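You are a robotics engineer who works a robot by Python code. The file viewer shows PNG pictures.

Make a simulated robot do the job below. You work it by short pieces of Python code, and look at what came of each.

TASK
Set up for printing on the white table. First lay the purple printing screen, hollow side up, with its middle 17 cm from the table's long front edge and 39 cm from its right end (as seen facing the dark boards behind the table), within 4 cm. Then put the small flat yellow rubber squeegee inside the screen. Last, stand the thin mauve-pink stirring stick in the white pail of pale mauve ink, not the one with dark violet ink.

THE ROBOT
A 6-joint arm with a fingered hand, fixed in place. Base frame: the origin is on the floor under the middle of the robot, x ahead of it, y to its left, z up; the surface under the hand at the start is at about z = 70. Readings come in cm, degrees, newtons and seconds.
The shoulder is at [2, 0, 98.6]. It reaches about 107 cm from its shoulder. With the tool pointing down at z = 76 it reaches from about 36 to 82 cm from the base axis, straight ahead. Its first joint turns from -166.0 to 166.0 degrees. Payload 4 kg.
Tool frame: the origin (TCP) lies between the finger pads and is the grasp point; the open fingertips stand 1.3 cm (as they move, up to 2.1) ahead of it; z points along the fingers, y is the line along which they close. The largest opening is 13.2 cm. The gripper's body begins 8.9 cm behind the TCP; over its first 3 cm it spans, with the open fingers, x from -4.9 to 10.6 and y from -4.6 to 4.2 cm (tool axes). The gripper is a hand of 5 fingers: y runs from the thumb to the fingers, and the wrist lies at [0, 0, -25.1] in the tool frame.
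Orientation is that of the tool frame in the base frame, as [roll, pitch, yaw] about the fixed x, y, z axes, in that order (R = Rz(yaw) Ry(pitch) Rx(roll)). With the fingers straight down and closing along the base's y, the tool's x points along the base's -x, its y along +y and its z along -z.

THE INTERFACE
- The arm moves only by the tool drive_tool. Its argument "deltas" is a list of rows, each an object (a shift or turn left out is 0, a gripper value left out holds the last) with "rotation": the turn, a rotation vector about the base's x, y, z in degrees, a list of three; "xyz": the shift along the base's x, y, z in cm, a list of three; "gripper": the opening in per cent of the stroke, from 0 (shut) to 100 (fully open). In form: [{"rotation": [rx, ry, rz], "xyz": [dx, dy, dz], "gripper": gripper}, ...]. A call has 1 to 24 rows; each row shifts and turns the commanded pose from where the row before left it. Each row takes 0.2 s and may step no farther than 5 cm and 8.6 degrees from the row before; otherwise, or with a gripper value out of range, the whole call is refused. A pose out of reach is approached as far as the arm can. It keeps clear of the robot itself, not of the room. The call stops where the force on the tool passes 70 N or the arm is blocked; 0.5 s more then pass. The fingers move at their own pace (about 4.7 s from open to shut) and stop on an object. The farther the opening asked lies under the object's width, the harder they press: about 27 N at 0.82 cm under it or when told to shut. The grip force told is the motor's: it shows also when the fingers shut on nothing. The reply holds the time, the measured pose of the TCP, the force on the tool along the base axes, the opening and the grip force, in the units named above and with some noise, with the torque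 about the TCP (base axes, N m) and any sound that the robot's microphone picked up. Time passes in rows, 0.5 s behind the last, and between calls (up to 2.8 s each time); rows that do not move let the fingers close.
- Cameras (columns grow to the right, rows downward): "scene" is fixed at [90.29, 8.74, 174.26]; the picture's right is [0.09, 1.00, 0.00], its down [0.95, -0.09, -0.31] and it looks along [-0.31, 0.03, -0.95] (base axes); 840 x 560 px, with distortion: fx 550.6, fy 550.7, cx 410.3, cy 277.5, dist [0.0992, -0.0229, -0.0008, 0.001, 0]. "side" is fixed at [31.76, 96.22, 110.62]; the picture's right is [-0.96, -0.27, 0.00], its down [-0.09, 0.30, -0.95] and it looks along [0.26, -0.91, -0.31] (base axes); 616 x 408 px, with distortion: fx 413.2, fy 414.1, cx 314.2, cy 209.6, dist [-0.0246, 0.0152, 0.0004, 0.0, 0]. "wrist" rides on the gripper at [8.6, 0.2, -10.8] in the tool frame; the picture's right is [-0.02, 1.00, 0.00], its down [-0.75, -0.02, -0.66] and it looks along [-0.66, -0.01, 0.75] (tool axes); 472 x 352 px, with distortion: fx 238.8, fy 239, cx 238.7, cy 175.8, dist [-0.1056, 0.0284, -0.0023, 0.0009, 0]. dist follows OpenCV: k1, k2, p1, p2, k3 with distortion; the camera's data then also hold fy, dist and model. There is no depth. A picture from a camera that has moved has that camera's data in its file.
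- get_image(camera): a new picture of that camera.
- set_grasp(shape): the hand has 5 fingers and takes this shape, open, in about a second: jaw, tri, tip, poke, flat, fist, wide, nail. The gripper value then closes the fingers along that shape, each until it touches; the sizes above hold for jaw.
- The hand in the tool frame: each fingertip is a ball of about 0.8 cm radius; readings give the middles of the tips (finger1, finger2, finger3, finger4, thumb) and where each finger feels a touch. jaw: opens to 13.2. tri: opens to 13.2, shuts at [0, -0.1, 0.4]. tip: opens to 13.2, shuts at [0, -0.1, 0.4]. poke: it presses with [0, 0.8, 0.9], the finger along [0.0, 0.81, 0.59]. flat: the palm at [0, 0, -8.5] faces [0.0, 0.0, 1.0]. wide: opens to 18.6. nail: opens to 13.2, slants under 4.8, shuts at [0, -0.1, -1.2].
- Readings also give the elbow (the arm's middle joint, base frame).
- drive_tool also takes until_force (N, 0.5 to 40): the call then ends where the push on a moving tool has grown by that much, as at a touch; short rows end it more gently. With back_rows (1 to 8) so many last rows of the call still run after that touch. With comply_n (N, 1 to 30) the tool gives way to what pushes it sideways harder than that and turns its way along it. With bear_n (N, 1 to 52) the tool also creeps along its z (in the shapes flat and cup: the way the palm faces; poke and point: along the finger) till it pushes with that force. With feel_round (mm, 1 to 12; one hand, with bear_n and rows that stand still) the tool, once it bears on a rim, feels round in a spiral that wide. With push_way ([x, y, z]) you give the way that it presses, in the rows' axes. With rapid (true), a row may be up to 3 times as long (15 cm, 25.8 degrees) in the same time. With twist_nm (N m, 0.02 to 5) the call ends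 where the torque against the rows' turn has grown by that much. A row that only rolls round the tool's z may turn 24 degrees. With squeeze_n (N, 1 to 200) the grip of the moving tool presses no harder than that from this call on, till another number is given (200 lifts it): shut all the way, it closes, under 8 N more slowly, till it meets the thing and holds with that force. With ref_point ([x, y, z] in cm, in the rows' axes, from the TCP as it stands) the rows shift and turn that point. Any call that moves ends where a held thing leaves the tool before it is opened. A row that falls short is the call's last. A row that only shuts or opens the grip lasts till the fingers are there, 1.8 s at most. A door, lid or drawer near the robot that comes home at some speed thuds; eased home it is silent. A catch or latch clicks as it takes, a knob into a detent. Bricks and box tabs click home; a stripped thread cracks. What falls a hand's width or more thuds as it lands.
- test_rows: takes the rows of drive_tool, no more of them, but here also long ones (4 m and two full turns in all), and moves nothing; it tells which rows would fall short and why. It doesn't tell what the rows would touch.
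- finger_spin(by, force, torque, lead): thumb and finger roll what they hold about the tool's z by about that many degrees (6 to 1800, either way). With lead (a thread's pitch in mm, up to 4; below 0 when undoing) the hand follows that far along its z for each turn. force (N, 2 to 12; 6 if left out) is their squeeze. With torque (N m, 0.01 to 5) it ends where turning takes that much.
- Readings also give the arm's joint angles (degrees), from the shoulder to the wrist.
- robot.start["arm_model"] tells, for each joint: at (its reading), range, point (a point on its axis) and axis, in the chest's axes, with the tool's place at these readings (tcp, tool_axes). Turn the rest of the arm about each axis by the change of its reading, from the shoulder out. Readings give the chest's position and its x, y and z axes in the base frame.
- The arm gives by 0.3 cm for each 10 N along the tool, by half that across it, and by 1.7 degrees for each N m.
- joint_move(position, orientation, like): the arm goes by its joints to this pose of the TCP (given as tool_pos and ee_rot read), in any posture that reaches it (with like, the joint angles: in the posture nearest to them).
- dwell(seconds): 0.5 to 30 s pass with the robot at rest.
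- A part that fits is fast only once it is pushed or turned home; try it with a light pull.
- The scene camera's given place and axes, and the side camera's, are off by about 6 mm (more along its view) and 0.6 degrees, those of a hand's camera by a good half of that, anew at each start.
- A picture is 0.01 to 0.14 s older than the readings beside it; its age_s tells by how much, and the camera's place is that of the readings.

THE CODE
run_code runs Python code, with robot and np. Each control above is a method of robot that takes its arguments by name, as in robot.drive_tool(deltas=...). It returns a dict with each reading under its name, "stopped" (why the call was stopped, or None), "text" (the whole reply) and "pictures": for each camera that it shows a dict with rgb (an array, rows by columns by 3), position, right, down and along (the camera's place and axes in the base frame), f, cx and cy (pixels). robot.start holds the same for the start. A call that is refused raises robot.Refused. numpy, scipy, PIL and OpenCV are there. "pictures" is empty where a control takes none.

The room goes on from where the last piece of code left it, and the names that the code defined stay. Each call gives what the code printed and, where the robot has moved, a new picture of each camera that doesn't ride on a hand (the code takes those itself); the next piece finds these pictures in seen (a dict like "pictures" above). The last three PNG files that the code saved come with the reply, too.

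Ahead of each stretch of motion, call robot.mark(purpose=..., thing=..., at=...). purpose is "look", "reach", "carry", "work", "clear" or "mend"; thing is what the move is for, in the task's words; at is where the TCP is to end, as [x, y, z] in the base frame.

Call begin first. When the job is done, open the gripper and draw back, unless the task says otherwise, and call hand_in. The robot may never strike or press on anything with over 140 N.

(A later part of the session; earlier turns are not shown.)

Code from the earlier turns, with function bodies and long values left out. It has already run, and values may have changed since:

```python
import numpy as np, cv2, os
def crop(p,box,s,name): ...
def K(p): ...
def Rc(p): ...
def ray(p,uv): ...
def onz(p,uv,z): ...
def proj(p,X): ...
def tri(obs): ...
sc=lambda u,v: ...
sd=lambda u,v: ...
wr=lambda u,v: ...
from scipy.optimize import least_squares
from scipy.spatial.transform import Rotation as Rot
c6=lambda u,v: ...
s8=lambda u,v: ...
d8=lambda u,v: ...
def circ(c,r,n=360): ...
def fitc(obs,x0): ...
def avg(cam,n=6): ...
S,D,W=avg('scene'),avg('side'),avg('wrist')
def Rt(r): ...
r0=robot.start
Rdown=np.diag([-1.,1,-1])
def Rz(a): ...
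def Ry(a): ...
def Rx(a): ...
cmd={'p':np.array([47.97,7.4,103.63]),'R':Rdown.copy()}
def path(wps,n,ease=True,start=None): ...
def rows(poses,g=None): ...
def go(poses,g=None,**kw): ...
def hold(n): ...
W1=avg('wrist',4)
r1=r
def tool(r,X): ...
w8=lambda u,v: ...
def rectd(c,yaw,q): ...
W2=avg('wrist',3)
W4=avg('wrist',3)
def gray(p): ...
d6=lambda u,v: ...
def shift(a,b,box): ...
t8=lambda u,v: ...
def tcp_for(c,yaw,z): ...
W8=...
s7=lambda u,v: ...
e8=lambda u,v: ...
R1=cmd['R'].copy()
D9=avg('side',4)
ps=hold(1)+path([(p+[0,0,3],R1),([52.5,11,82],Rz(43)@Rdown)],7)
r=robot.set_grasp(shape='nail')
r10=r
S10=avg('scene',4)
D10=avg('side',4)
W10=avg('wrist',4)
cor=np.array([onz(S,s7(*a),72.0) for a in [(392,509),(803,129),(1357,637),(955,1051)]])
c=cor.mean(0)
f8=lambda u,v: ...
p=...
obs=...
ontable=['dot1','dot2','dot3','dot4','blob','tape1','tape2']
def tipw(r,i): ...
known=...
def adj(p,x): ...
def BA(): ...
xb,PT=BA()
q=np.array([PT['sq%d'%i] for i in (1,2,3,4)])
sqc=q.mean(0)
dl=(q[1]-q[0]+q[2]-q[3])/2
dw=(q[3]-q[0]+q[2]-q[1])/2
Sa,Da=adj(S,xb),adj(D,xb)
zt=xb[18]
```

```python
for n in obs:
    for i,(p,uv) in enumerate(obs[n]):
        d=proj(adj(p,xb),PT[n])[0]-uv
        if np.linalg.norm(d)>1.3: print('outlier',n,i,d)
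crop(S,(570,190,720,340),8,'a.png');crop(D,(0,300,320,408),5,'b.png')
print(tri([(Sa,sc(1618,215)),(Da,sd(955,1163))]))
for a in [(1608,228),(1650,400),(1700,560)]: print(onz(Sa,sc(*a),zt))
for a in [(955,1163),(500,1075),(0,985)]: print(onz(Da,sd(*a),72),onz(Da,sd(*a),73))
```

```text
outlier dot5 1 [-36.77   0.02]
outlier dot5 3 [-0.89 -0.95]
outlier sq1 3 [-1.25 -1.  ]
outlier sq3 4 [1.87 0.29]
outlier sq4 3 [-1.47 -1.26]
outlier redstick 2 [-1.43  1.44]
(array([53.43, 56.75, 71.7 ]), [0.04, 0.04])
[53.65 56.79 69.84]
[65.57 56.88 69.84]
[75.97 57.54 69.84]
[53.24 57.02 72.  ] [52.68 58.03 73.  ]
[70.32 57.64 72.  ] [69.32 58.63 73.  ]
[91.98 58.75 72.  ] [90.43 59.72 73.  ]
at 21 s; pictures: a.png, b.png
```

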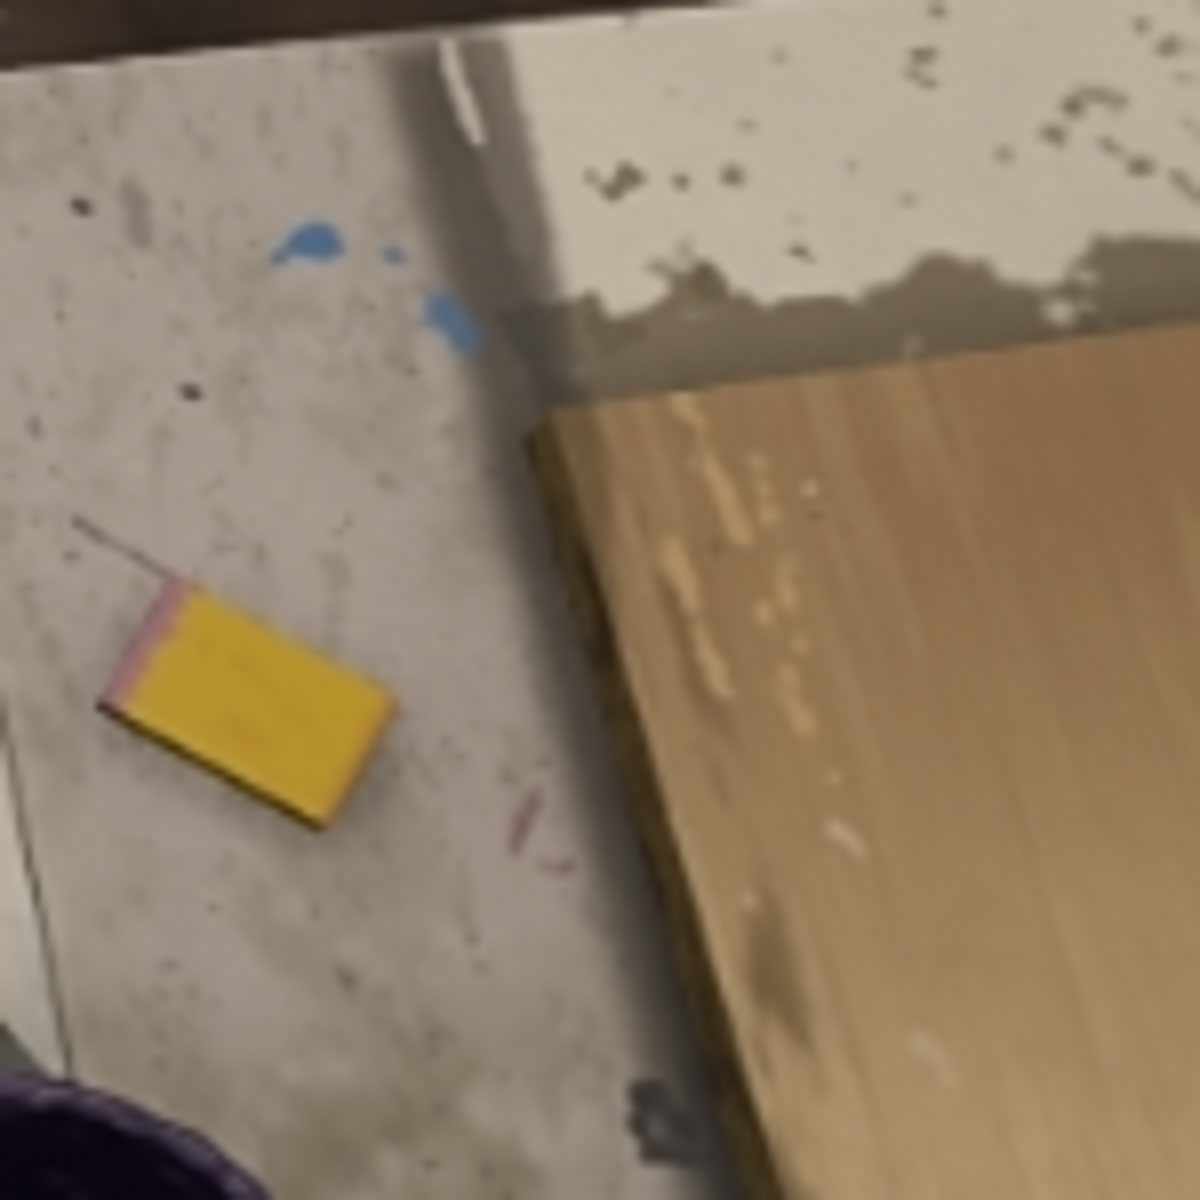

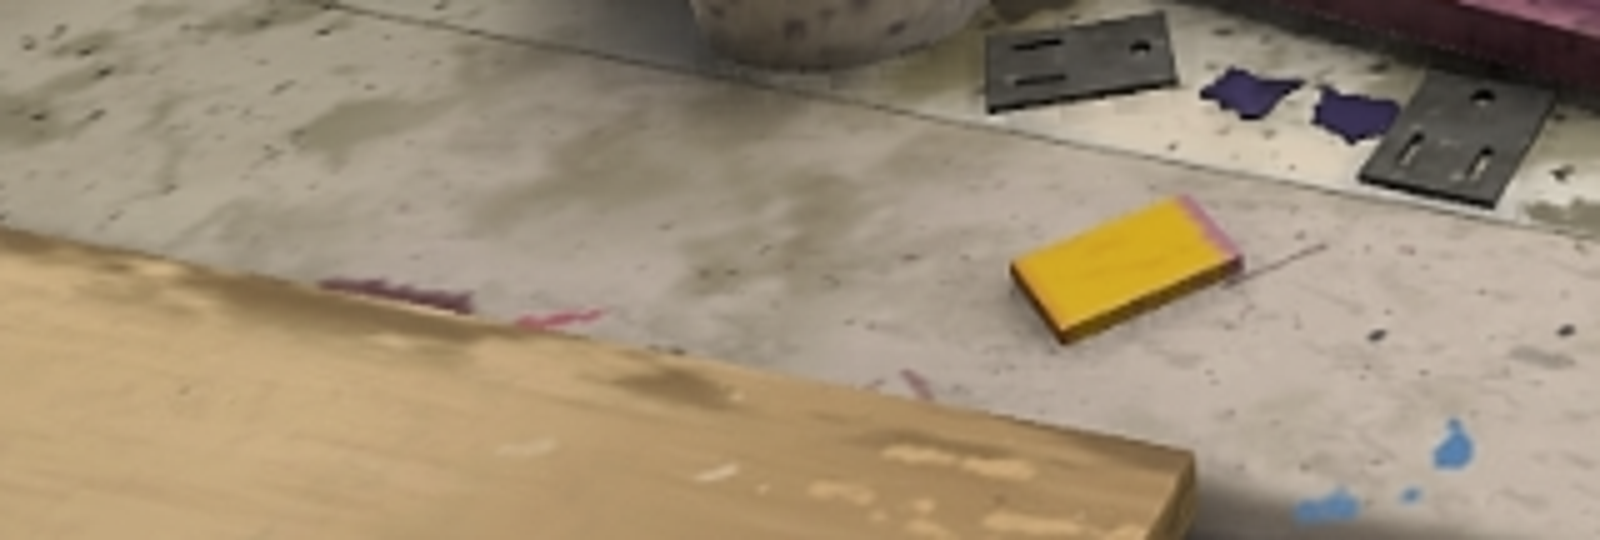

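```python
obs['dot5'][1]=(D,d8(764,1336))
xb,PT=BA();zt=xb[18];Sa,Da=adj(S,xb),adj(D,xb)
q=np.array([PT['sq%d'%i] for i in (1,2,3,4)]);sqc=q.mean(0);print(sqc)
Rq=Rz(61.5)@Rdown
pq=sqc-0.9*Rz(52.7)[:,0]+0.05*Rq[:,1];print(pq)
ps=path([([56.5,37,81],Rz(57)@Rdown),(np.r_[pq[:2],74.5],Rq)],16)
print(robot.test_rows(deltas=rows(ps))['text'])
robot.mark(purpose='reach',thing='yellow rubber squeegee',at=[float(pq[0]),float(pq[1]),70.4])
r=go(ps,36.3);r11=r
W11=avg('wrist',4);W11['k']=2;D11=avg('side',4)
crop(W11,(0,0,472,352),3,'a.png');crop(D11,(160,240,340,408),8,'b.png')
```

```text
[[ 0.33 -0.29 -0.27  0.24  0.46  0.03]
 [ 0.13 -0.19  0.21  0.    0.21  0.04]
 [-0.27 -0.25 -0.33  0.06 -0.1   0.02]] 69.83119971502727 0.6873315446768106
[59.7  48.52 70.48]
[59.11 47.83 70.48]
every row is in reach
fingertips at the last pose, as now bent (base frame): [[48.9, 49.4, 75.3], [52.2, 50.2, 74.0], [53.2, 52.4, 74.0], [52.2, 55.6, 75.4], [65.4, 44.5, 74.0]]
t: 24.4
tool_pos: [59.15, 47.89, 74.43]
ee_rot: [179.9, -0.3, -118.2]
force: [0.3, 0.6, -0.3]
wrist_torque: [-0.01, 0.0, 0.0]
grip_width: 4.85
grip_force: 0.0
shape: nail
fingertips: [[3.5, 10.34, -1.19], [1.25, 3.13, -1.07], [-1.2, 3.14, -1.07], [-3.42, 10.13, -1.04], [0.02, -3.45, -1.31]]
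joint angles: [-40.0, 63.3, 0.0, 59.2, 0.0, 57.8, -111.7]
elbow: [34.47, 27.58, 115.22]
joints allow a turn about the tool's z of: [280.0, -60.0]
chest position: [-0.05, -0.03, 98.56]
chest axes: [[1.0, 0.0, 0.0], [0.0, 1.0, 0.0], [0.0, 0.0, 1.0]]
cmd [59.11 47.83 74.5 ]
at 24 s; pictures: scene, side, a.png, b.png
```

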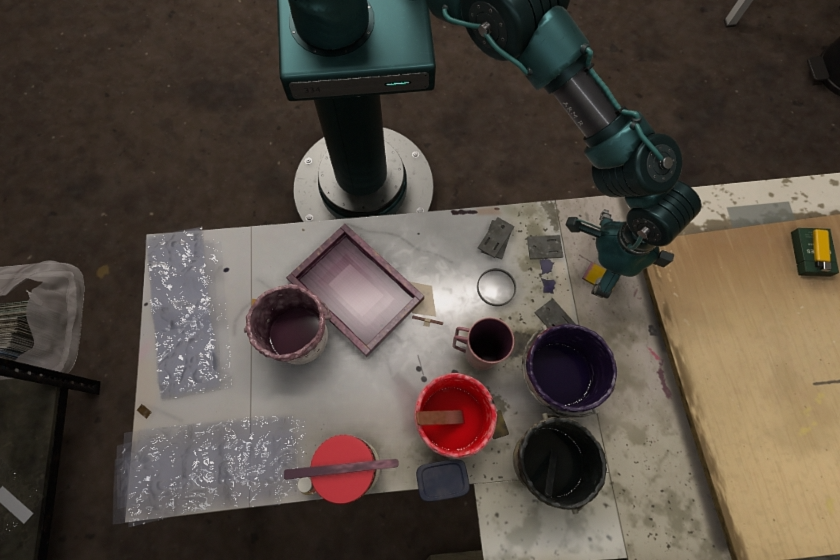

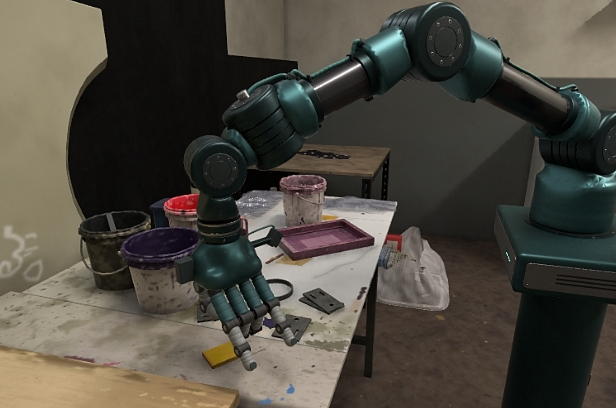

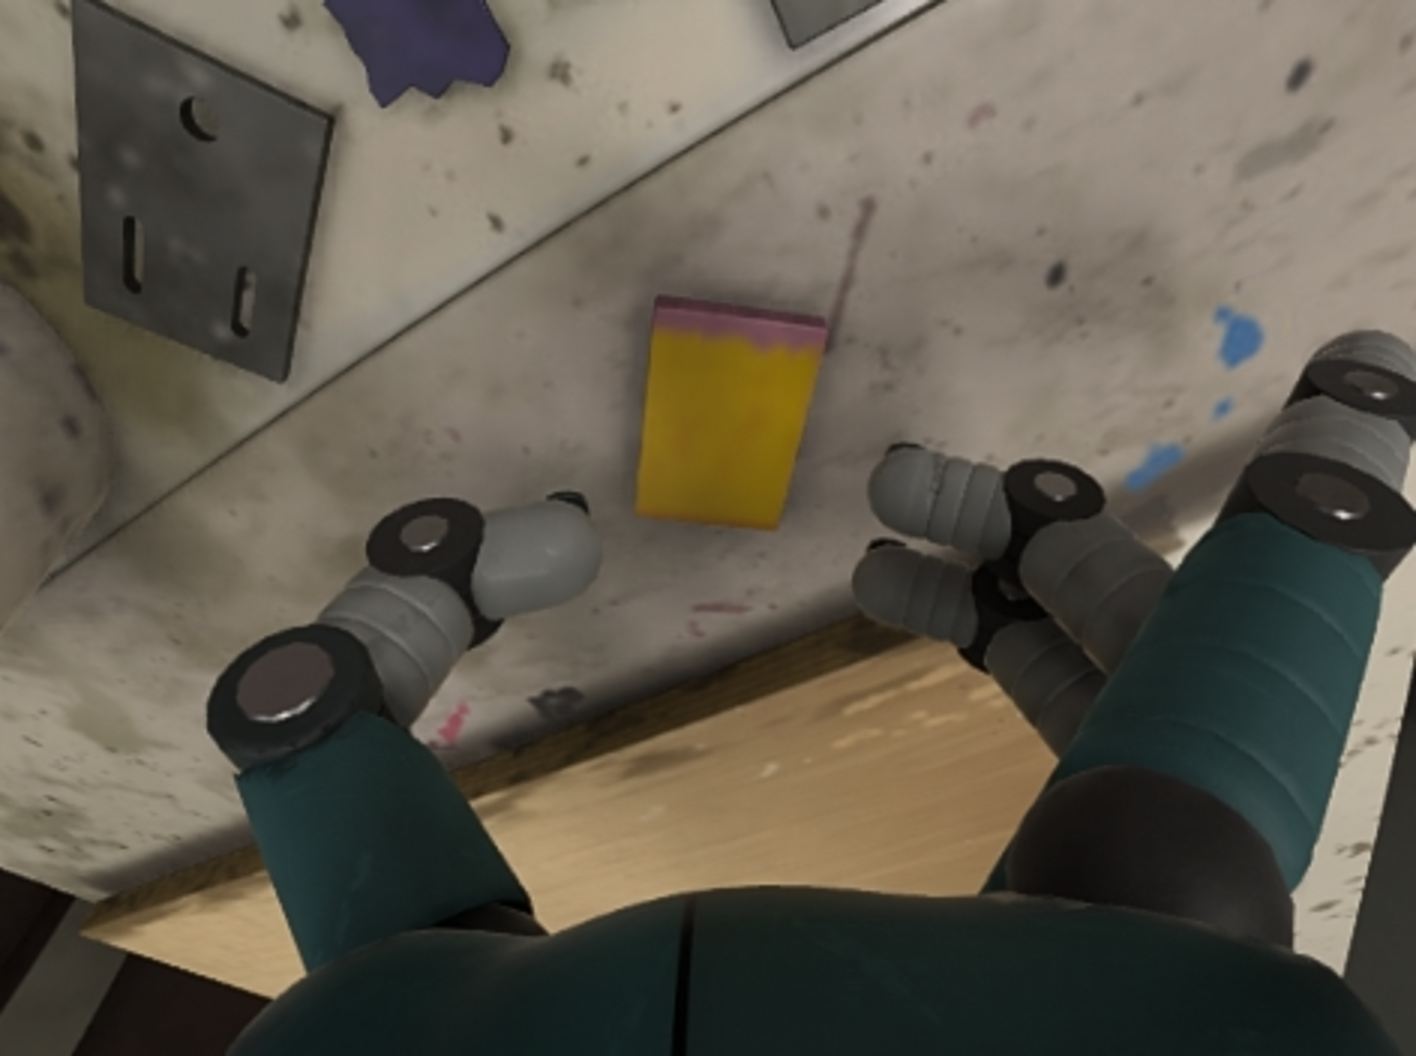

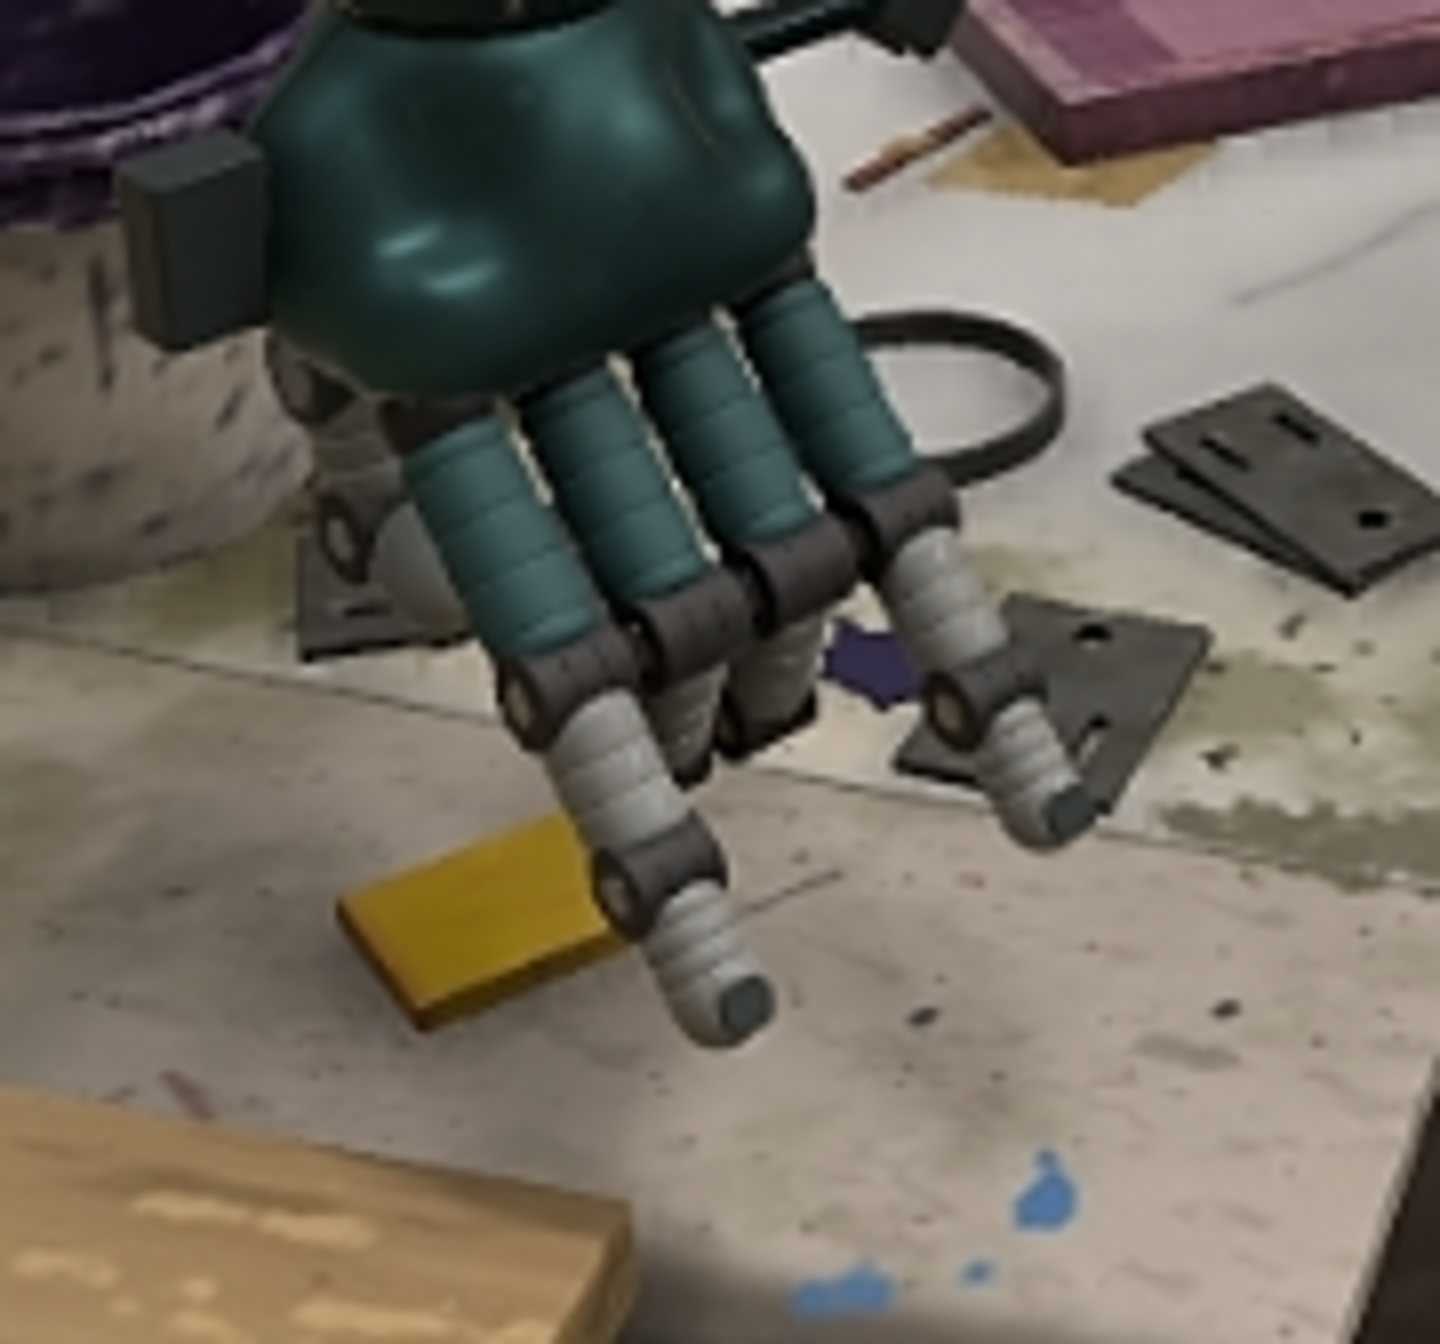

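```python
Wa=adj(W11,xb)
for n,a in {'sq1':(826,328),'sq2':(777,530),'sq3':(637,515),'sq4':(655,305),'dot5':(1057,274),'dot6':(1299,73)}.items():
    X=onz(Wa,wr(*a),PT[n][2]);print(n,X,X-PT[n],tool(r11,X)); obs[n].append((W11,wr(*a)))
print((proj(Wa,[tipw(r11,i) for i in range(5)])+.5)*3)
known+=[(W11,wr(912,489),tipw(r11,1),2),(W11,wr(893,583),tipw(r11,2),2),(W11,wr(551,551),tipw(r11,4),2),(D,(160+724/8-.5,240+1003/8-.5),tipw(r11,3),1),(D,(160+1046/8-.5,240+810/8-.5),tipw(r11,0),1)]
xb,PT=BA();zt=xb[18];Sa,Da=adj(S,xb),adj(D,xb)
for i in (1,2,3,4): print(PT['sq%d'%i],tool(r11,PT['sq%d'%i]))
bc=tri([(Sa,(570+552/8-.5,190+410/8-.5)),(Da,(160+630/8-.5,240+1205/8-.5))])[0];print(bc,tool(r11,bc))
```

```text
sq1 [56.37 47.28 70.47] [ 0.01 -0.05  0.  ] [1.83 2.15 3.97]
sq2 [59.99 52.13 70.44] [-0.01  0.11  0.  ] [-4.15  1.26  3.97]
sq3 [63.04 49.74 70.48] [0.05 0.02 0.  ] [-3.48 -2.56  3.92]
sq4 [59.39 44.93 70.53] [-0.06 -0.09  0.  ] [ 2.48 -1.62  3.91]
dot5 [51.26 48.9  69.83] [-0.07  0.03  0.  ] [2.81 7.42 4.63]
dot6 [45.89 47.12 69.75] [-0.09  0.    0.  ] [ 6.92 11.31  4.74]
[[1368.99  375.82]
 [ 913.34  487.05]
 [ 894.04  585.22]
 [1183.9   645.6 ]
 [ 548.39  553.79]]
[[ 0.29 -0.26 -0.19  0.21  0.43  0.06]
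 [ 0.22 -0.32  0.32  0.06  0.26  0.03]
 [-0.29 -0.23 -0.35  0.06 -0.14  0.02]] 69.89407416418929 0.6941464172251888
[56.34 47.28 70.56] [1.85 2.18 3.89]
[59.96 51.99 70.55] [-4.02  1.22  3.86]
[62.96 49.67 70.58] [-3.39 -2.52  3.83]
[59.4  44.95 70.61] [ 2.45 -1.62  3.83]
[53.34 56.63 71.83] [-4.97  9.24  2.59]
at 24 s; pictures: none, as the robot has not moved
```

```python
p=cmd['p']+Rq@[0.1,0.15,0]
r=go(path([(np.r_[p[:2],72.5],Rq),(np.r_[p[:2],69.5],Rq)],11),None,until_force=3);r12=r
W12=avg('wrist',4);D12=avg('side',4)
crop(W12,(0,0,472,352),3,'a.png');crop(D12,(160,240,340,408),8,'b.png')
```

```text
t: 27.4
tool_pos: [58.88, 47.96, 69.75]
ee_rot: [179.9, -0.3, -118.4]
force: [-0.1, 0.6, 0.8]
wrist_torque: [0.0, 0.0, 0.01]
grip_width: 4.85
grip_force: 0.0
shape: nail
fingertips: [[3.5, 10.34, -1.19], [1.25, 3.13, -1.07], [-1.2, 3.14, -1.07], [-3.42, 10.13, -1.04], [0.02, -3.45, -1.31]]
touch: [-, [0.91, 2.8, -0.22], -, -, -]
joint angles: [-40.0, 66.7, 0.0, 59.7, -0.1, 53.9, -111.5]
elbow: [35.44, 27.76, 112.79]
joints allow a turn about the tool's z of: [280.0, -60.0]
chest position: [-0.05, -0.03, 98.56]
chest axes: [[1.0, 0.0, 0.0], [0.0, 1.0, 0.0], [0.0, 0.0, 1.0]]
stopped in row 11: the force on the tool changed by as much as was asked; the commanded pose now lies on the row's line, as far along as the tool got
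cmd [58.88 47.96 69.75]
at 27 s; pictures: scene, side, a.png, b.png
```

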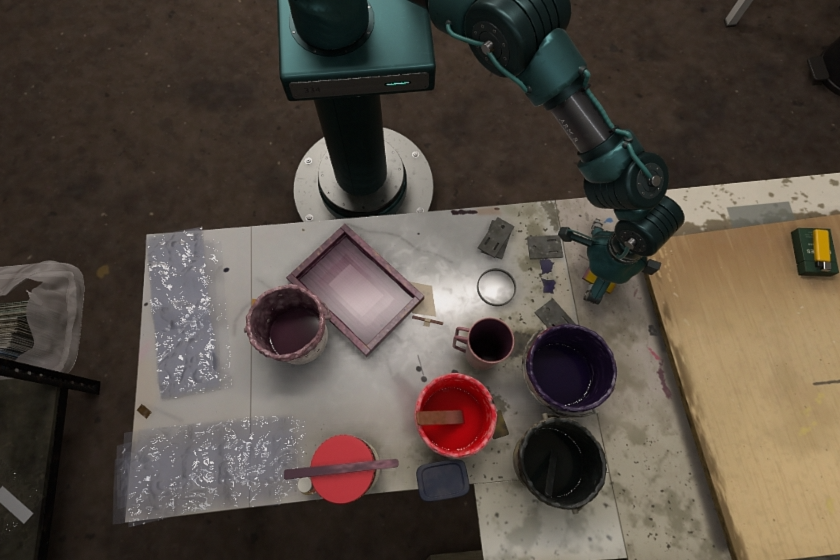

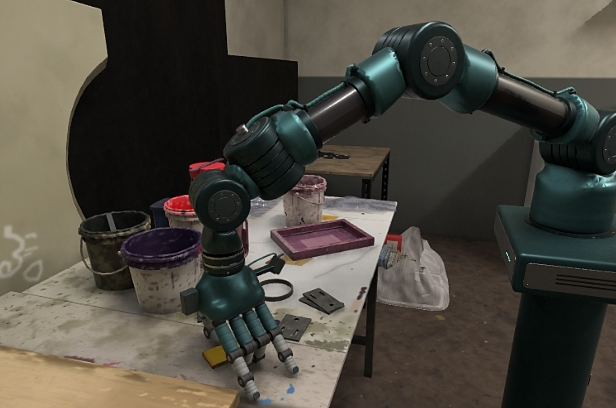

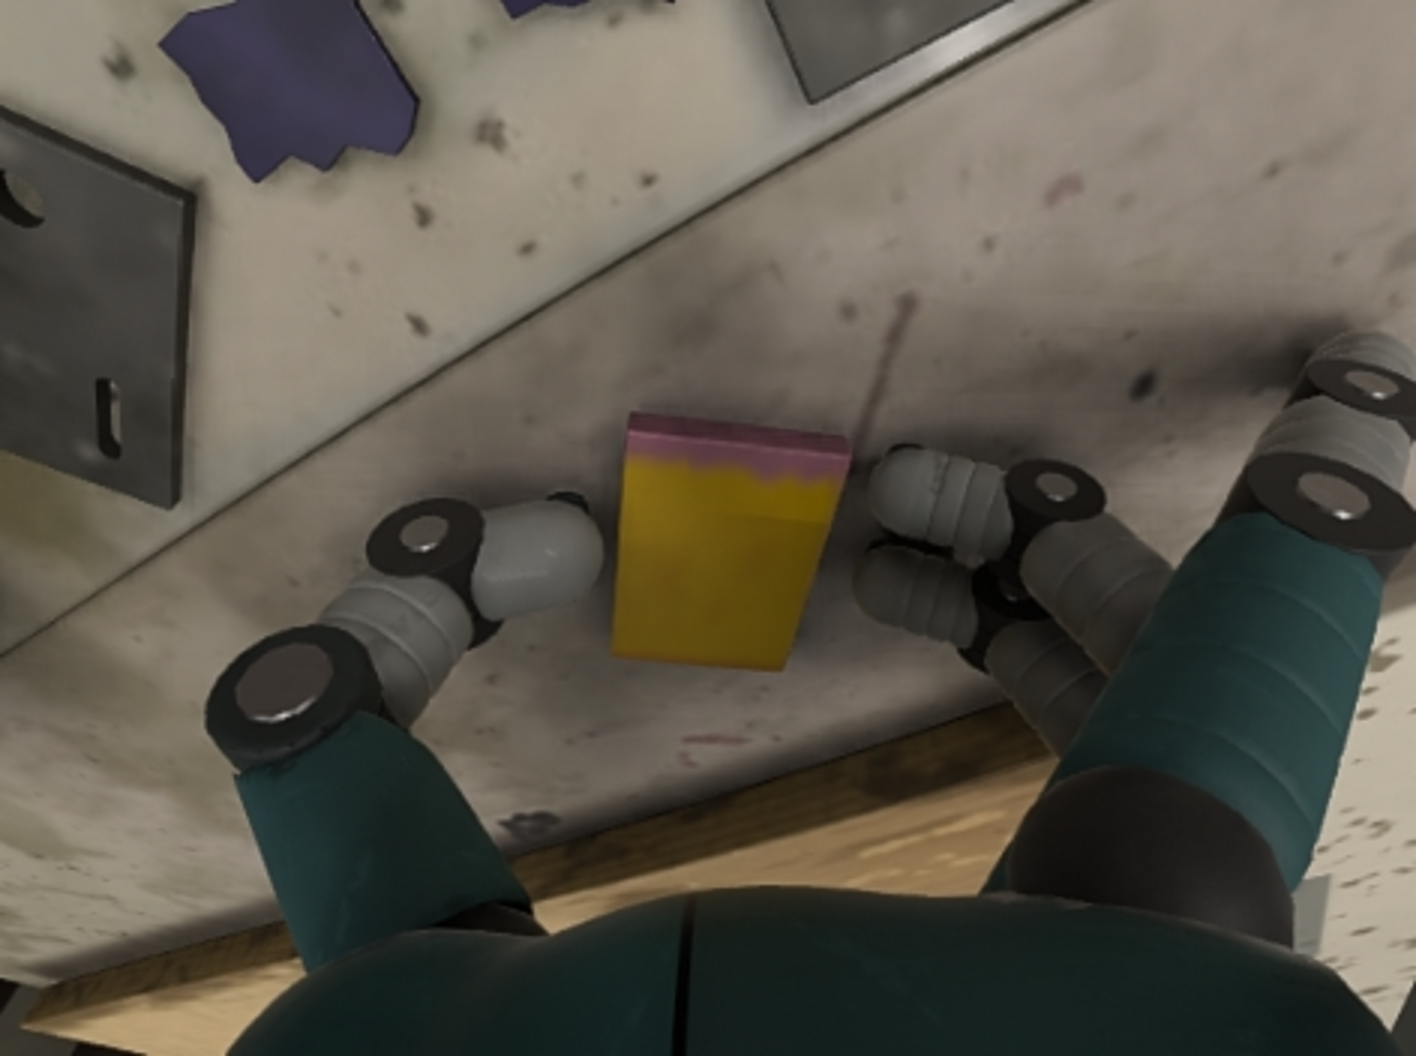

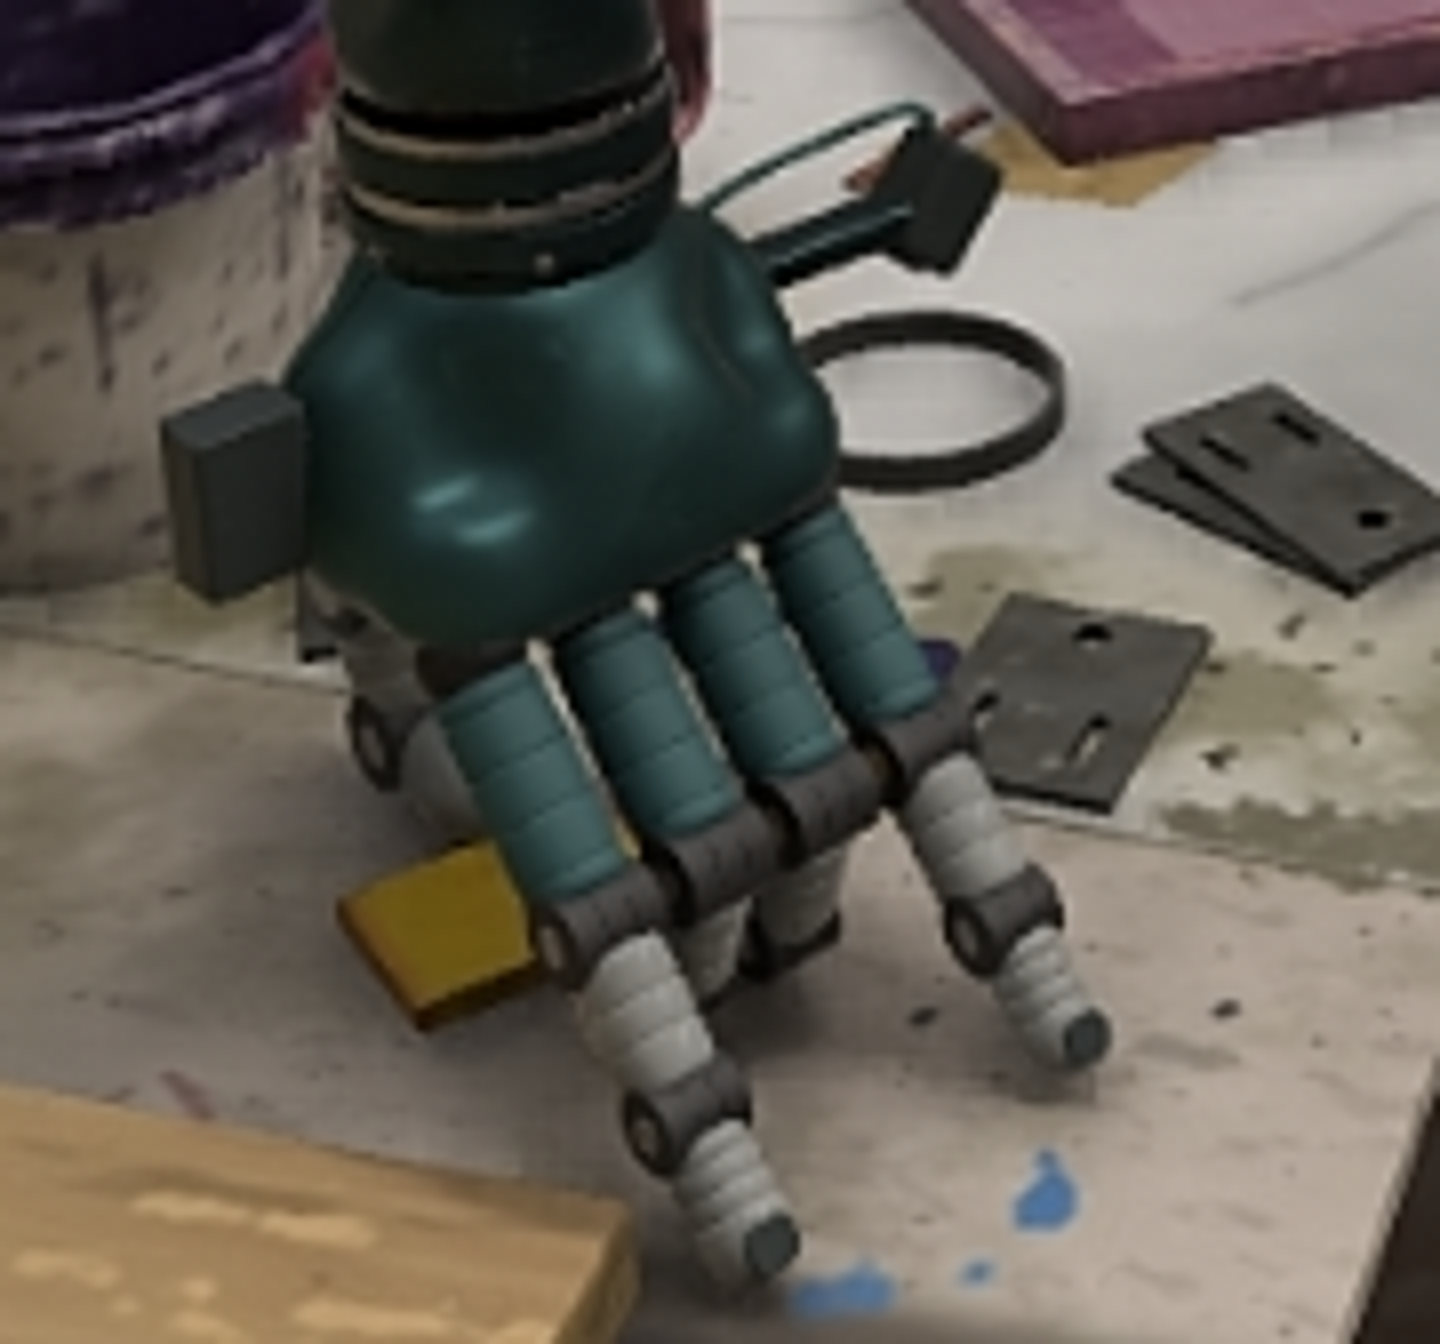

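```python
r=go(hold(4),0,squeeze_n=5,bear_n=3);r13=r
cmd['p']=np.array(r['tool_pos'],float)
W13=avg('wrist',3);crop(W13,(100,80,400,300),5,'a.png')
if 3.0<r['grip_width']<4.1 and r['grip_force']>3:
    robot.mark(purpose='carry',thing='yellow rubber squeegee',at=[56,2,70.3])
    R2=cmd['R'].copy();p=cmd['p'].copy()
    r=go([(p+[0,0,0.8*i],R2) for i in range(1,6)],0);r14=r
    W14=avg('wrist',3);crop(W14,(100,80,400,300),5,'b.png')
    D14=avg('side',4);crop(D14,(160,240,340,408),8,'c.png')
```

```text
t: 29.4
tool_pos: [58.87, 47.86, 69.8]
ee_rot: [178.8, 0.0, -118.2]
force: [-2.2, 2.5, 5.4]
mean force: [-1.66, 1.12, 4.25]
wrist_torque: [0.37, 0.45, -0.01]
grip_width: 3.44
grip_force: 5.3
shape: nail
fingertips: [[3.53, 9.6, -0.6], [1.24, 2.65, -1.15], [-1.27, 2.25, -1.11], [-3.57, 9.49, -0.57], [0.04, -2.92, -1.31]]
touch: [[3.57, 9.56, -0.02], [1.25, 1.83, -1.0], [-1.13, 1.58, -1.0], [-3.48, 9.51, -0.01], [-0.13, -2.14, -0.83]]
joint angles: [-39.5, 66.8, 0.0, 59.3, -1.9, 54.4, -110.7]
elbow: [35.57, 27.48, 112.66]
joints allow a turn about the tool's z of: [280.0, -60.0]
chest position: [-0.06, -0.03, 98.56]
chest axes: [[1.0, 0.0, 0.0001], [0.0, 1.0, 0.0], [-0.0001, 0.0, 1.0]]
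cmd [58.88 47.96 69.75]
t: 30.8
tool_pos: [58.95, 47.78, 73.52]
ee_rot: [179.8, -0.2, -118.2]
force: [0.5, -0.9, -0.3]
wrist_torque: [0.03, 0.0, 0.0]
grip_width: 3.44
grip_force: 5.4
shape: nail
fingertips: [[3.48, 9.19, -0.3], [1.24, 2.65, -1.15], [-1.27, 2.25, -1.11], [-3.45, 8.64, 0.0], [0.04, -2.92, -1.31]]
touch: [-, [1.2, 1.86, -1.01], [-1.16, 1.6, -1.02], -, [-0.12, -2.16, -0.85]]
joint angles: [-40.0, 63.6, 0.0, 60.1, -0.2, 56.5, -111.6]
elbow: [34.54, 27.26, 115.17]
joints allow a turn about the tool's z of: [280.0, -60.0]
chest position: [-0.05, -0.03, 98.56]
chest axes: [[1.0, 0.0, 0.0], [0.0, 1.0, 0.0], [0.0, 0.0, 1.0]]
cmd [58.87 47.86 73.8 ]
at 31 s; pictures: scene, side, a.png, b.png, c.png
```

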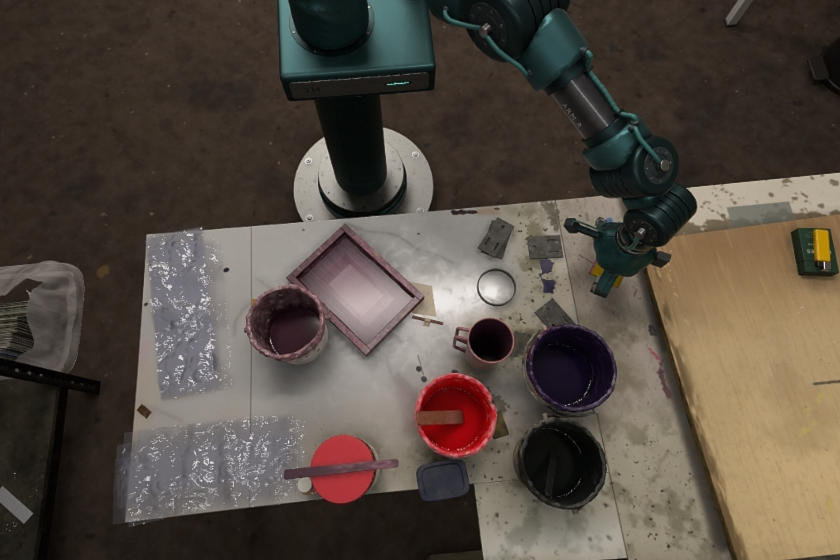

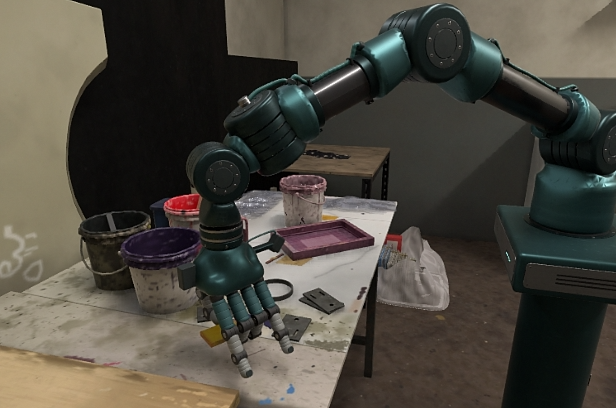

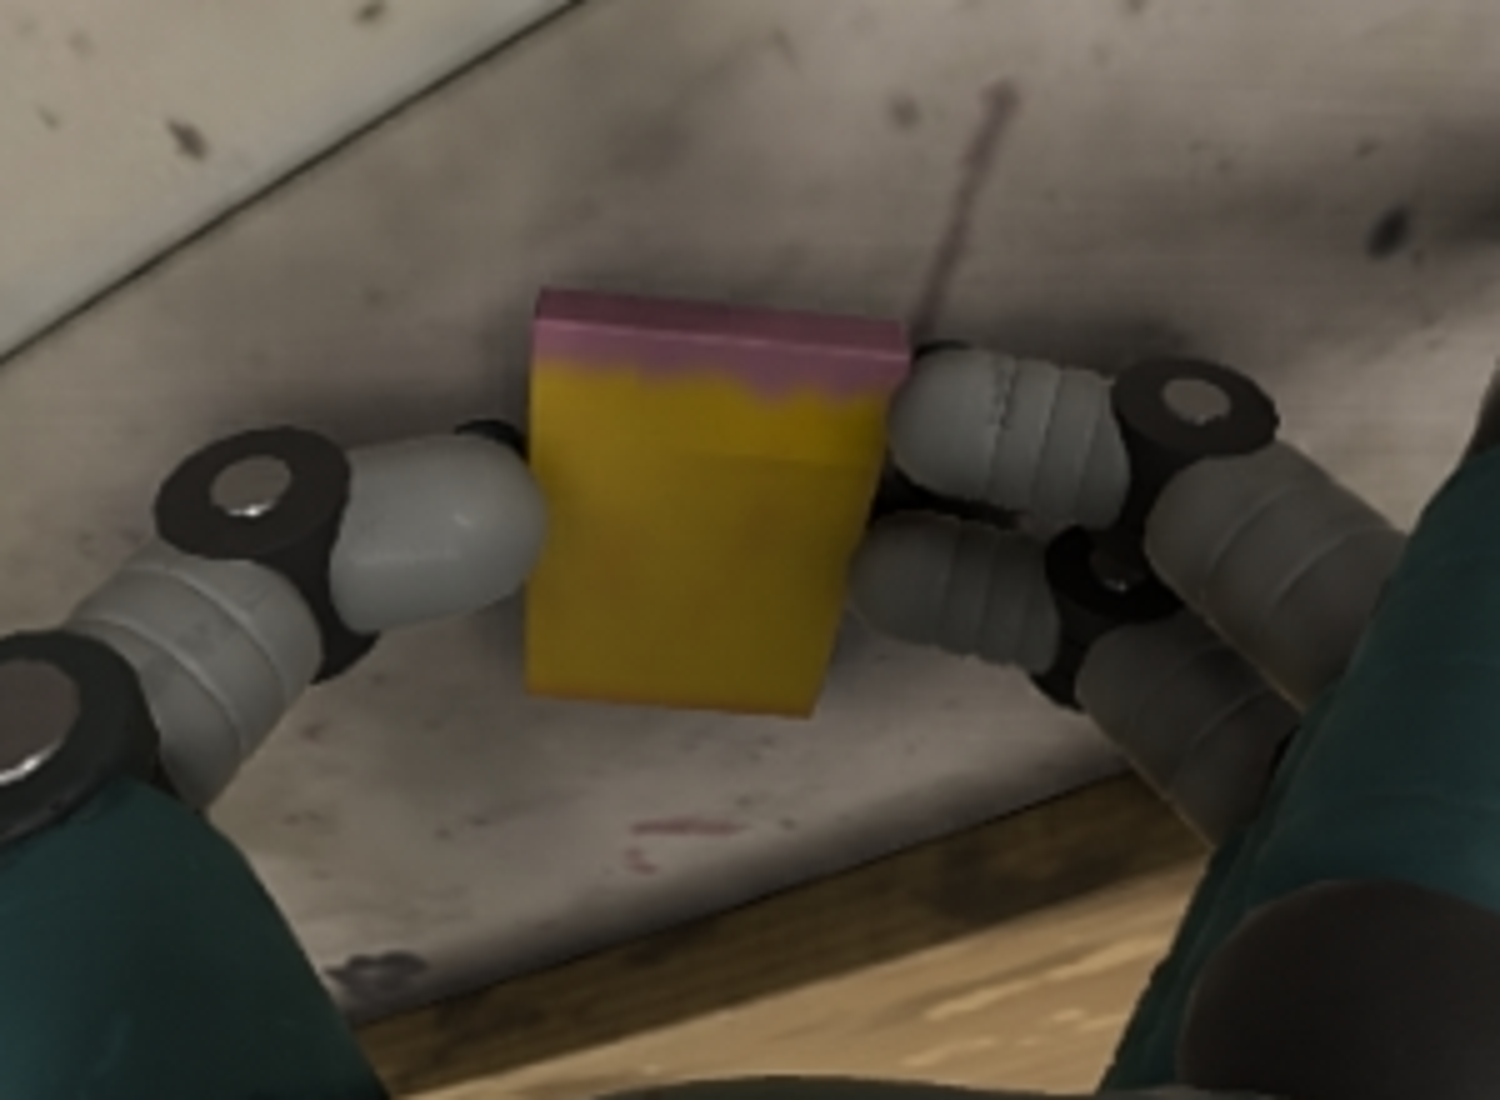

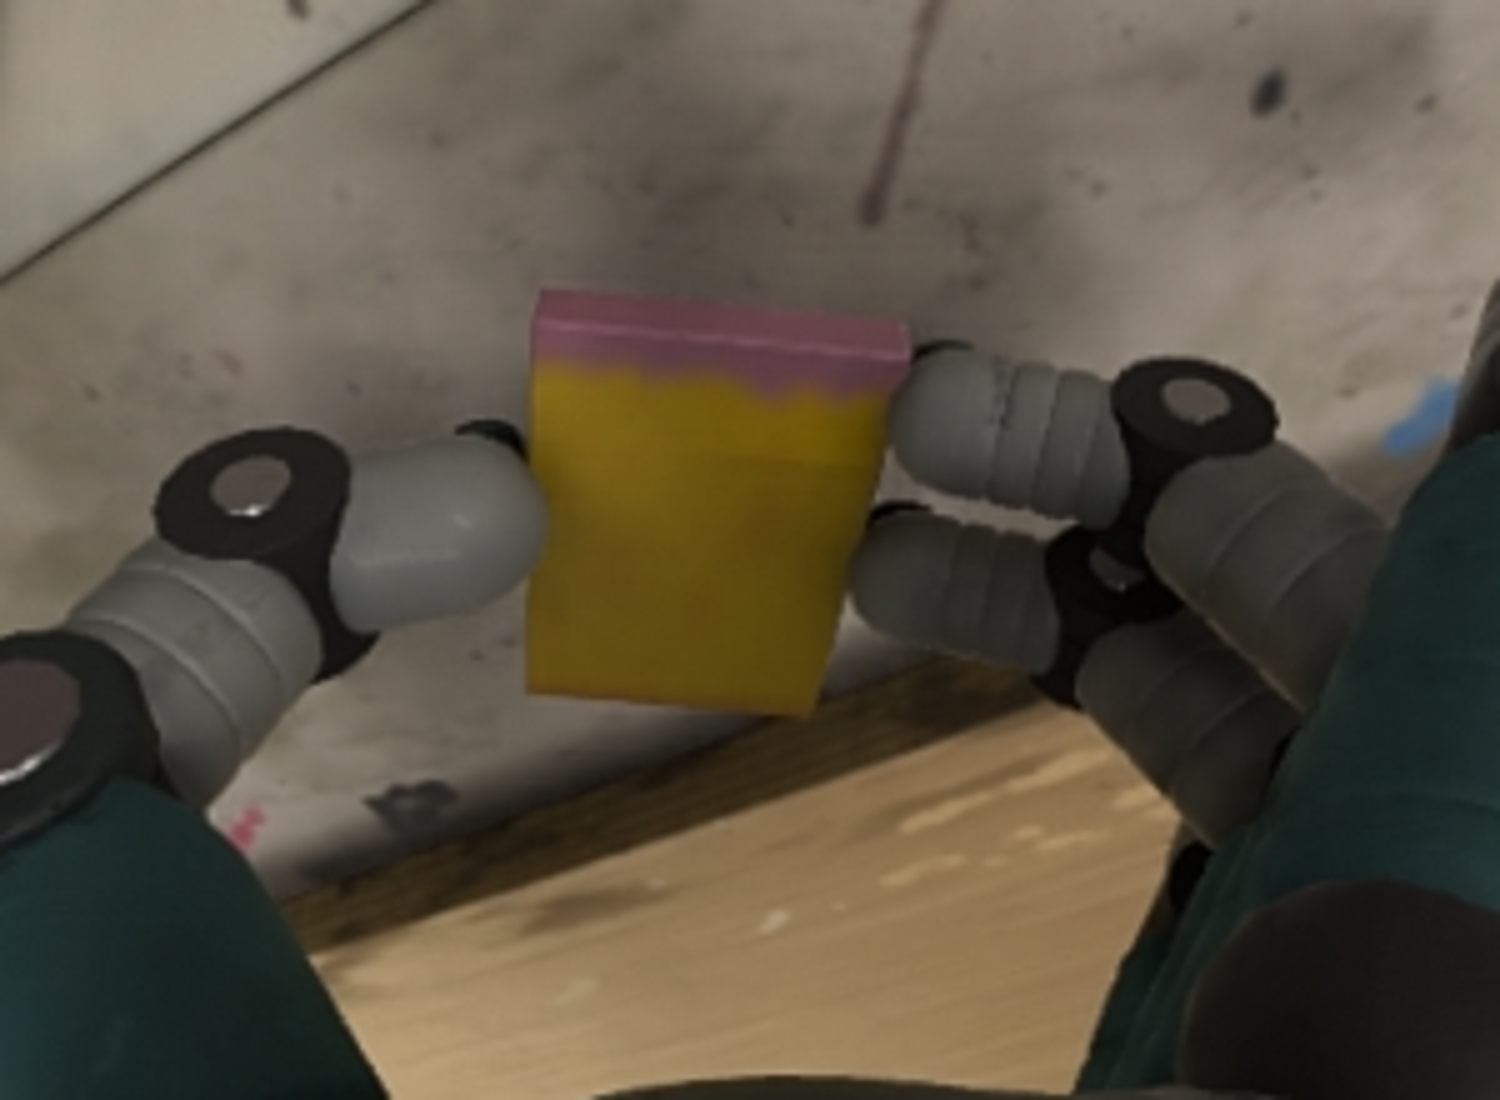

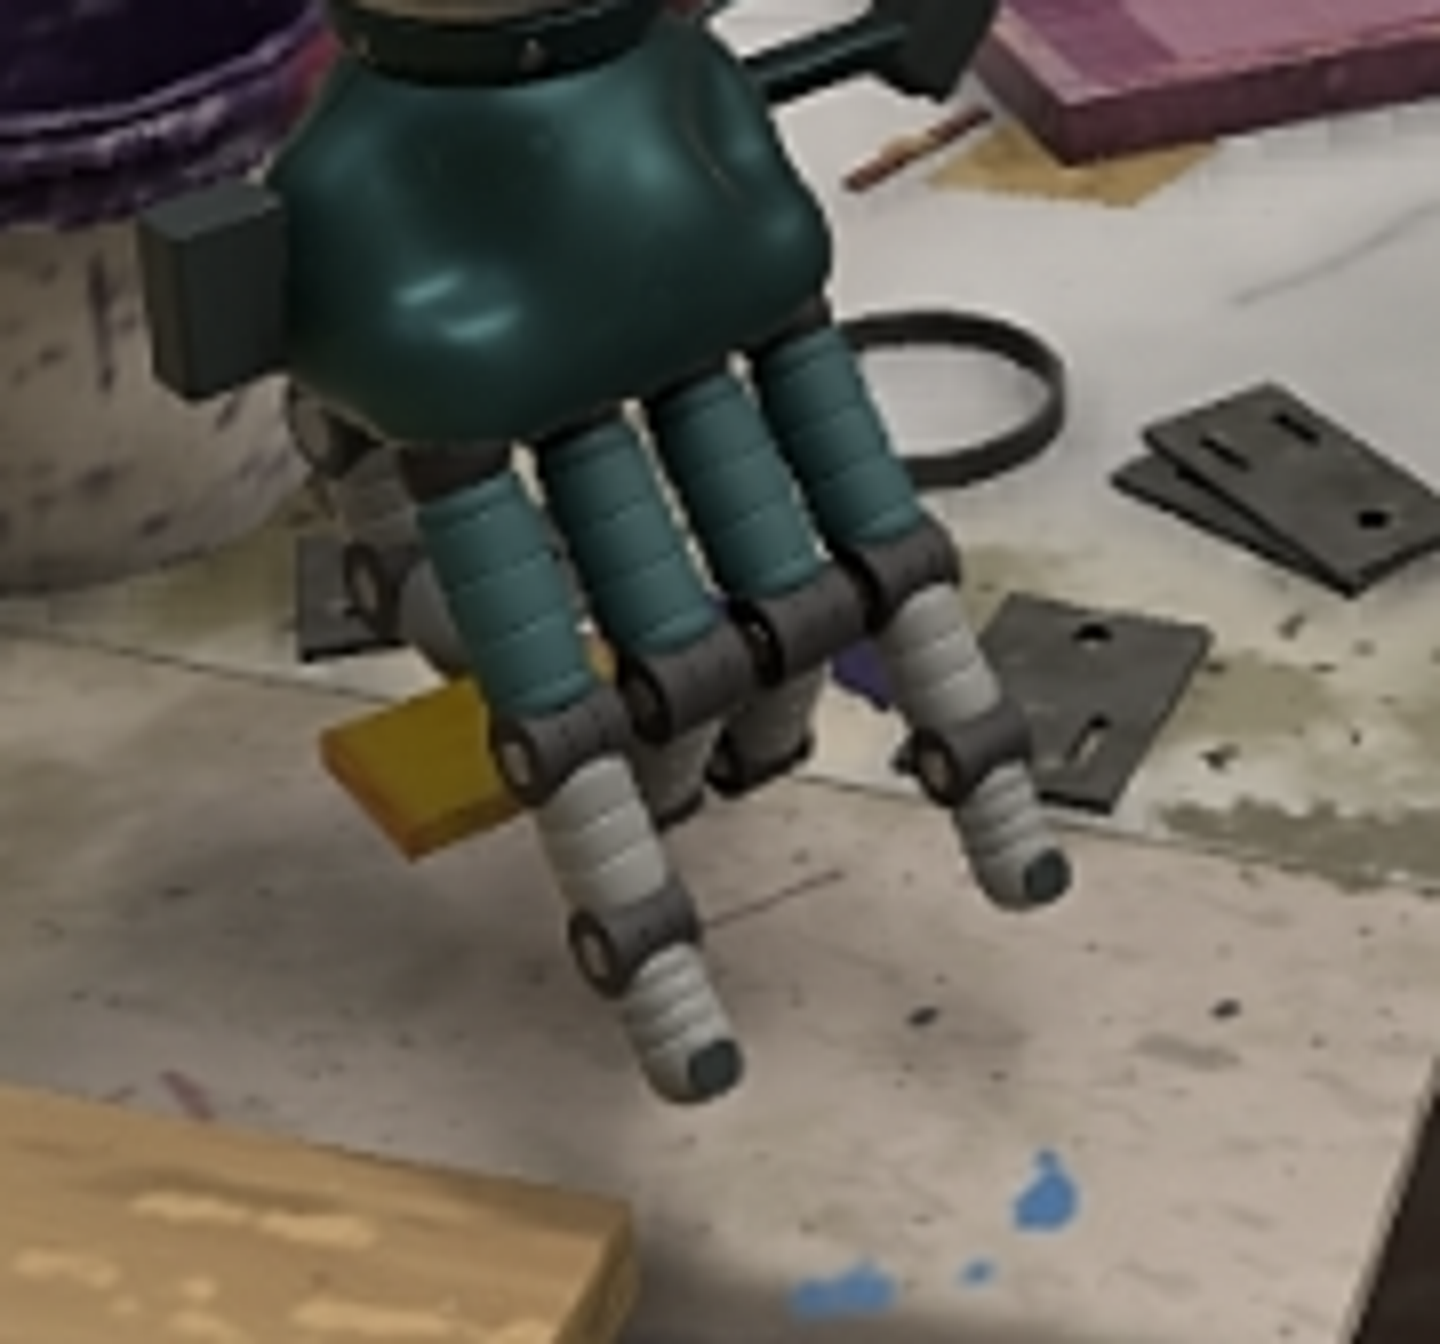

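```python
cmd['p']=np.array([58.9,47.84,73.55])
scc=np.mean([onz(Sa,s7(*a),zt+2.1) for a in [(392,509),(803,129),(1357,637),(955,1051)]],0);print(scc)
Rp=Rz(-49)@Rdown@Rx(-8)
pp=scc-2.1*Rz(41)[:,0]+1.2*Rz(41)[:,1];print(pp)
ps=path([([56.5,36,78.5],Rz(35)@Rdown@Rx(-2)),([54.3,10,78.5],Rz(-28)@Rdown@Rx(-6)),(np.r_[pp[:2],74],Rp)],22)
t=robot.test_rows(deltas=rows(ps))['text'];print(t,max(np.linalg.norm(a['rotation']) for a in rows(ps)))
robot.mark(purpose='carry',thing='yellow rubber squeegee',at=[float(pp[0]),float(pp[1]),70.3])
r=go(ps,0);r15=r
W15=avg('wrist',3);W15['k']=2;crop(W15,(0,0,472,352),3,'a.png')
D15=avg('side',3);crop(D15,(230,120,410,300),8,'b.png')
```

```text
[57.65  0.34 71.99]
[55.28 -0.13 71.99]
every row is in reach
fingertips at the last pose, as now bent (base frame): [[59.8, 8.5, 75.7], [56.3, 2.4, 75.5], [57.7, 0.4, 75.5], [64.1, 2.9, 75.3], [53.0, -2.1, 75.0]] 6.706526881750776
t: 35.6
tool_pos: [55.4, -0.09, 74.02]
ee_rot: [172.1, 0.3, 131.4]
force: [-0.1, -0.3, 0.4]
wrist_torque: [0.0, -0.01, -0.01]
grip_width: 3.44
grip_force: 4.5
shape: nail
fingertips: [[3.48, 9.19, -0.3], [1.24, 2.65, -1.15], [-1.27, 2.25, -1.11], [-3.45, 8.64, 0.0], [0.04, -2.92, -1.31]]
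touch: [-, [1.23, 1.91, -0.96], [-1.14, 1.59, -1.01], -, [-0.07, -2.25, -0.96]]
joint angles: [3.5, 41.1, 0.0, 115.7, -5.6, 17.2, -42.9]
elbow: [34.91, -1.98, 129.84]
joints allow a turn about the tool's z of: [210.0, -130.0]
chest position: [-0.05, -0.03, 98.56]
chest axes: [[1.0, 0.0, 0.0], [0.0, 1.0, 0.0], [0.0, 0.0, 1.0]]
cmd [55.28 -0.13 74.  ]
at 36 s; pictures: scene, side, a.png, b.png
```

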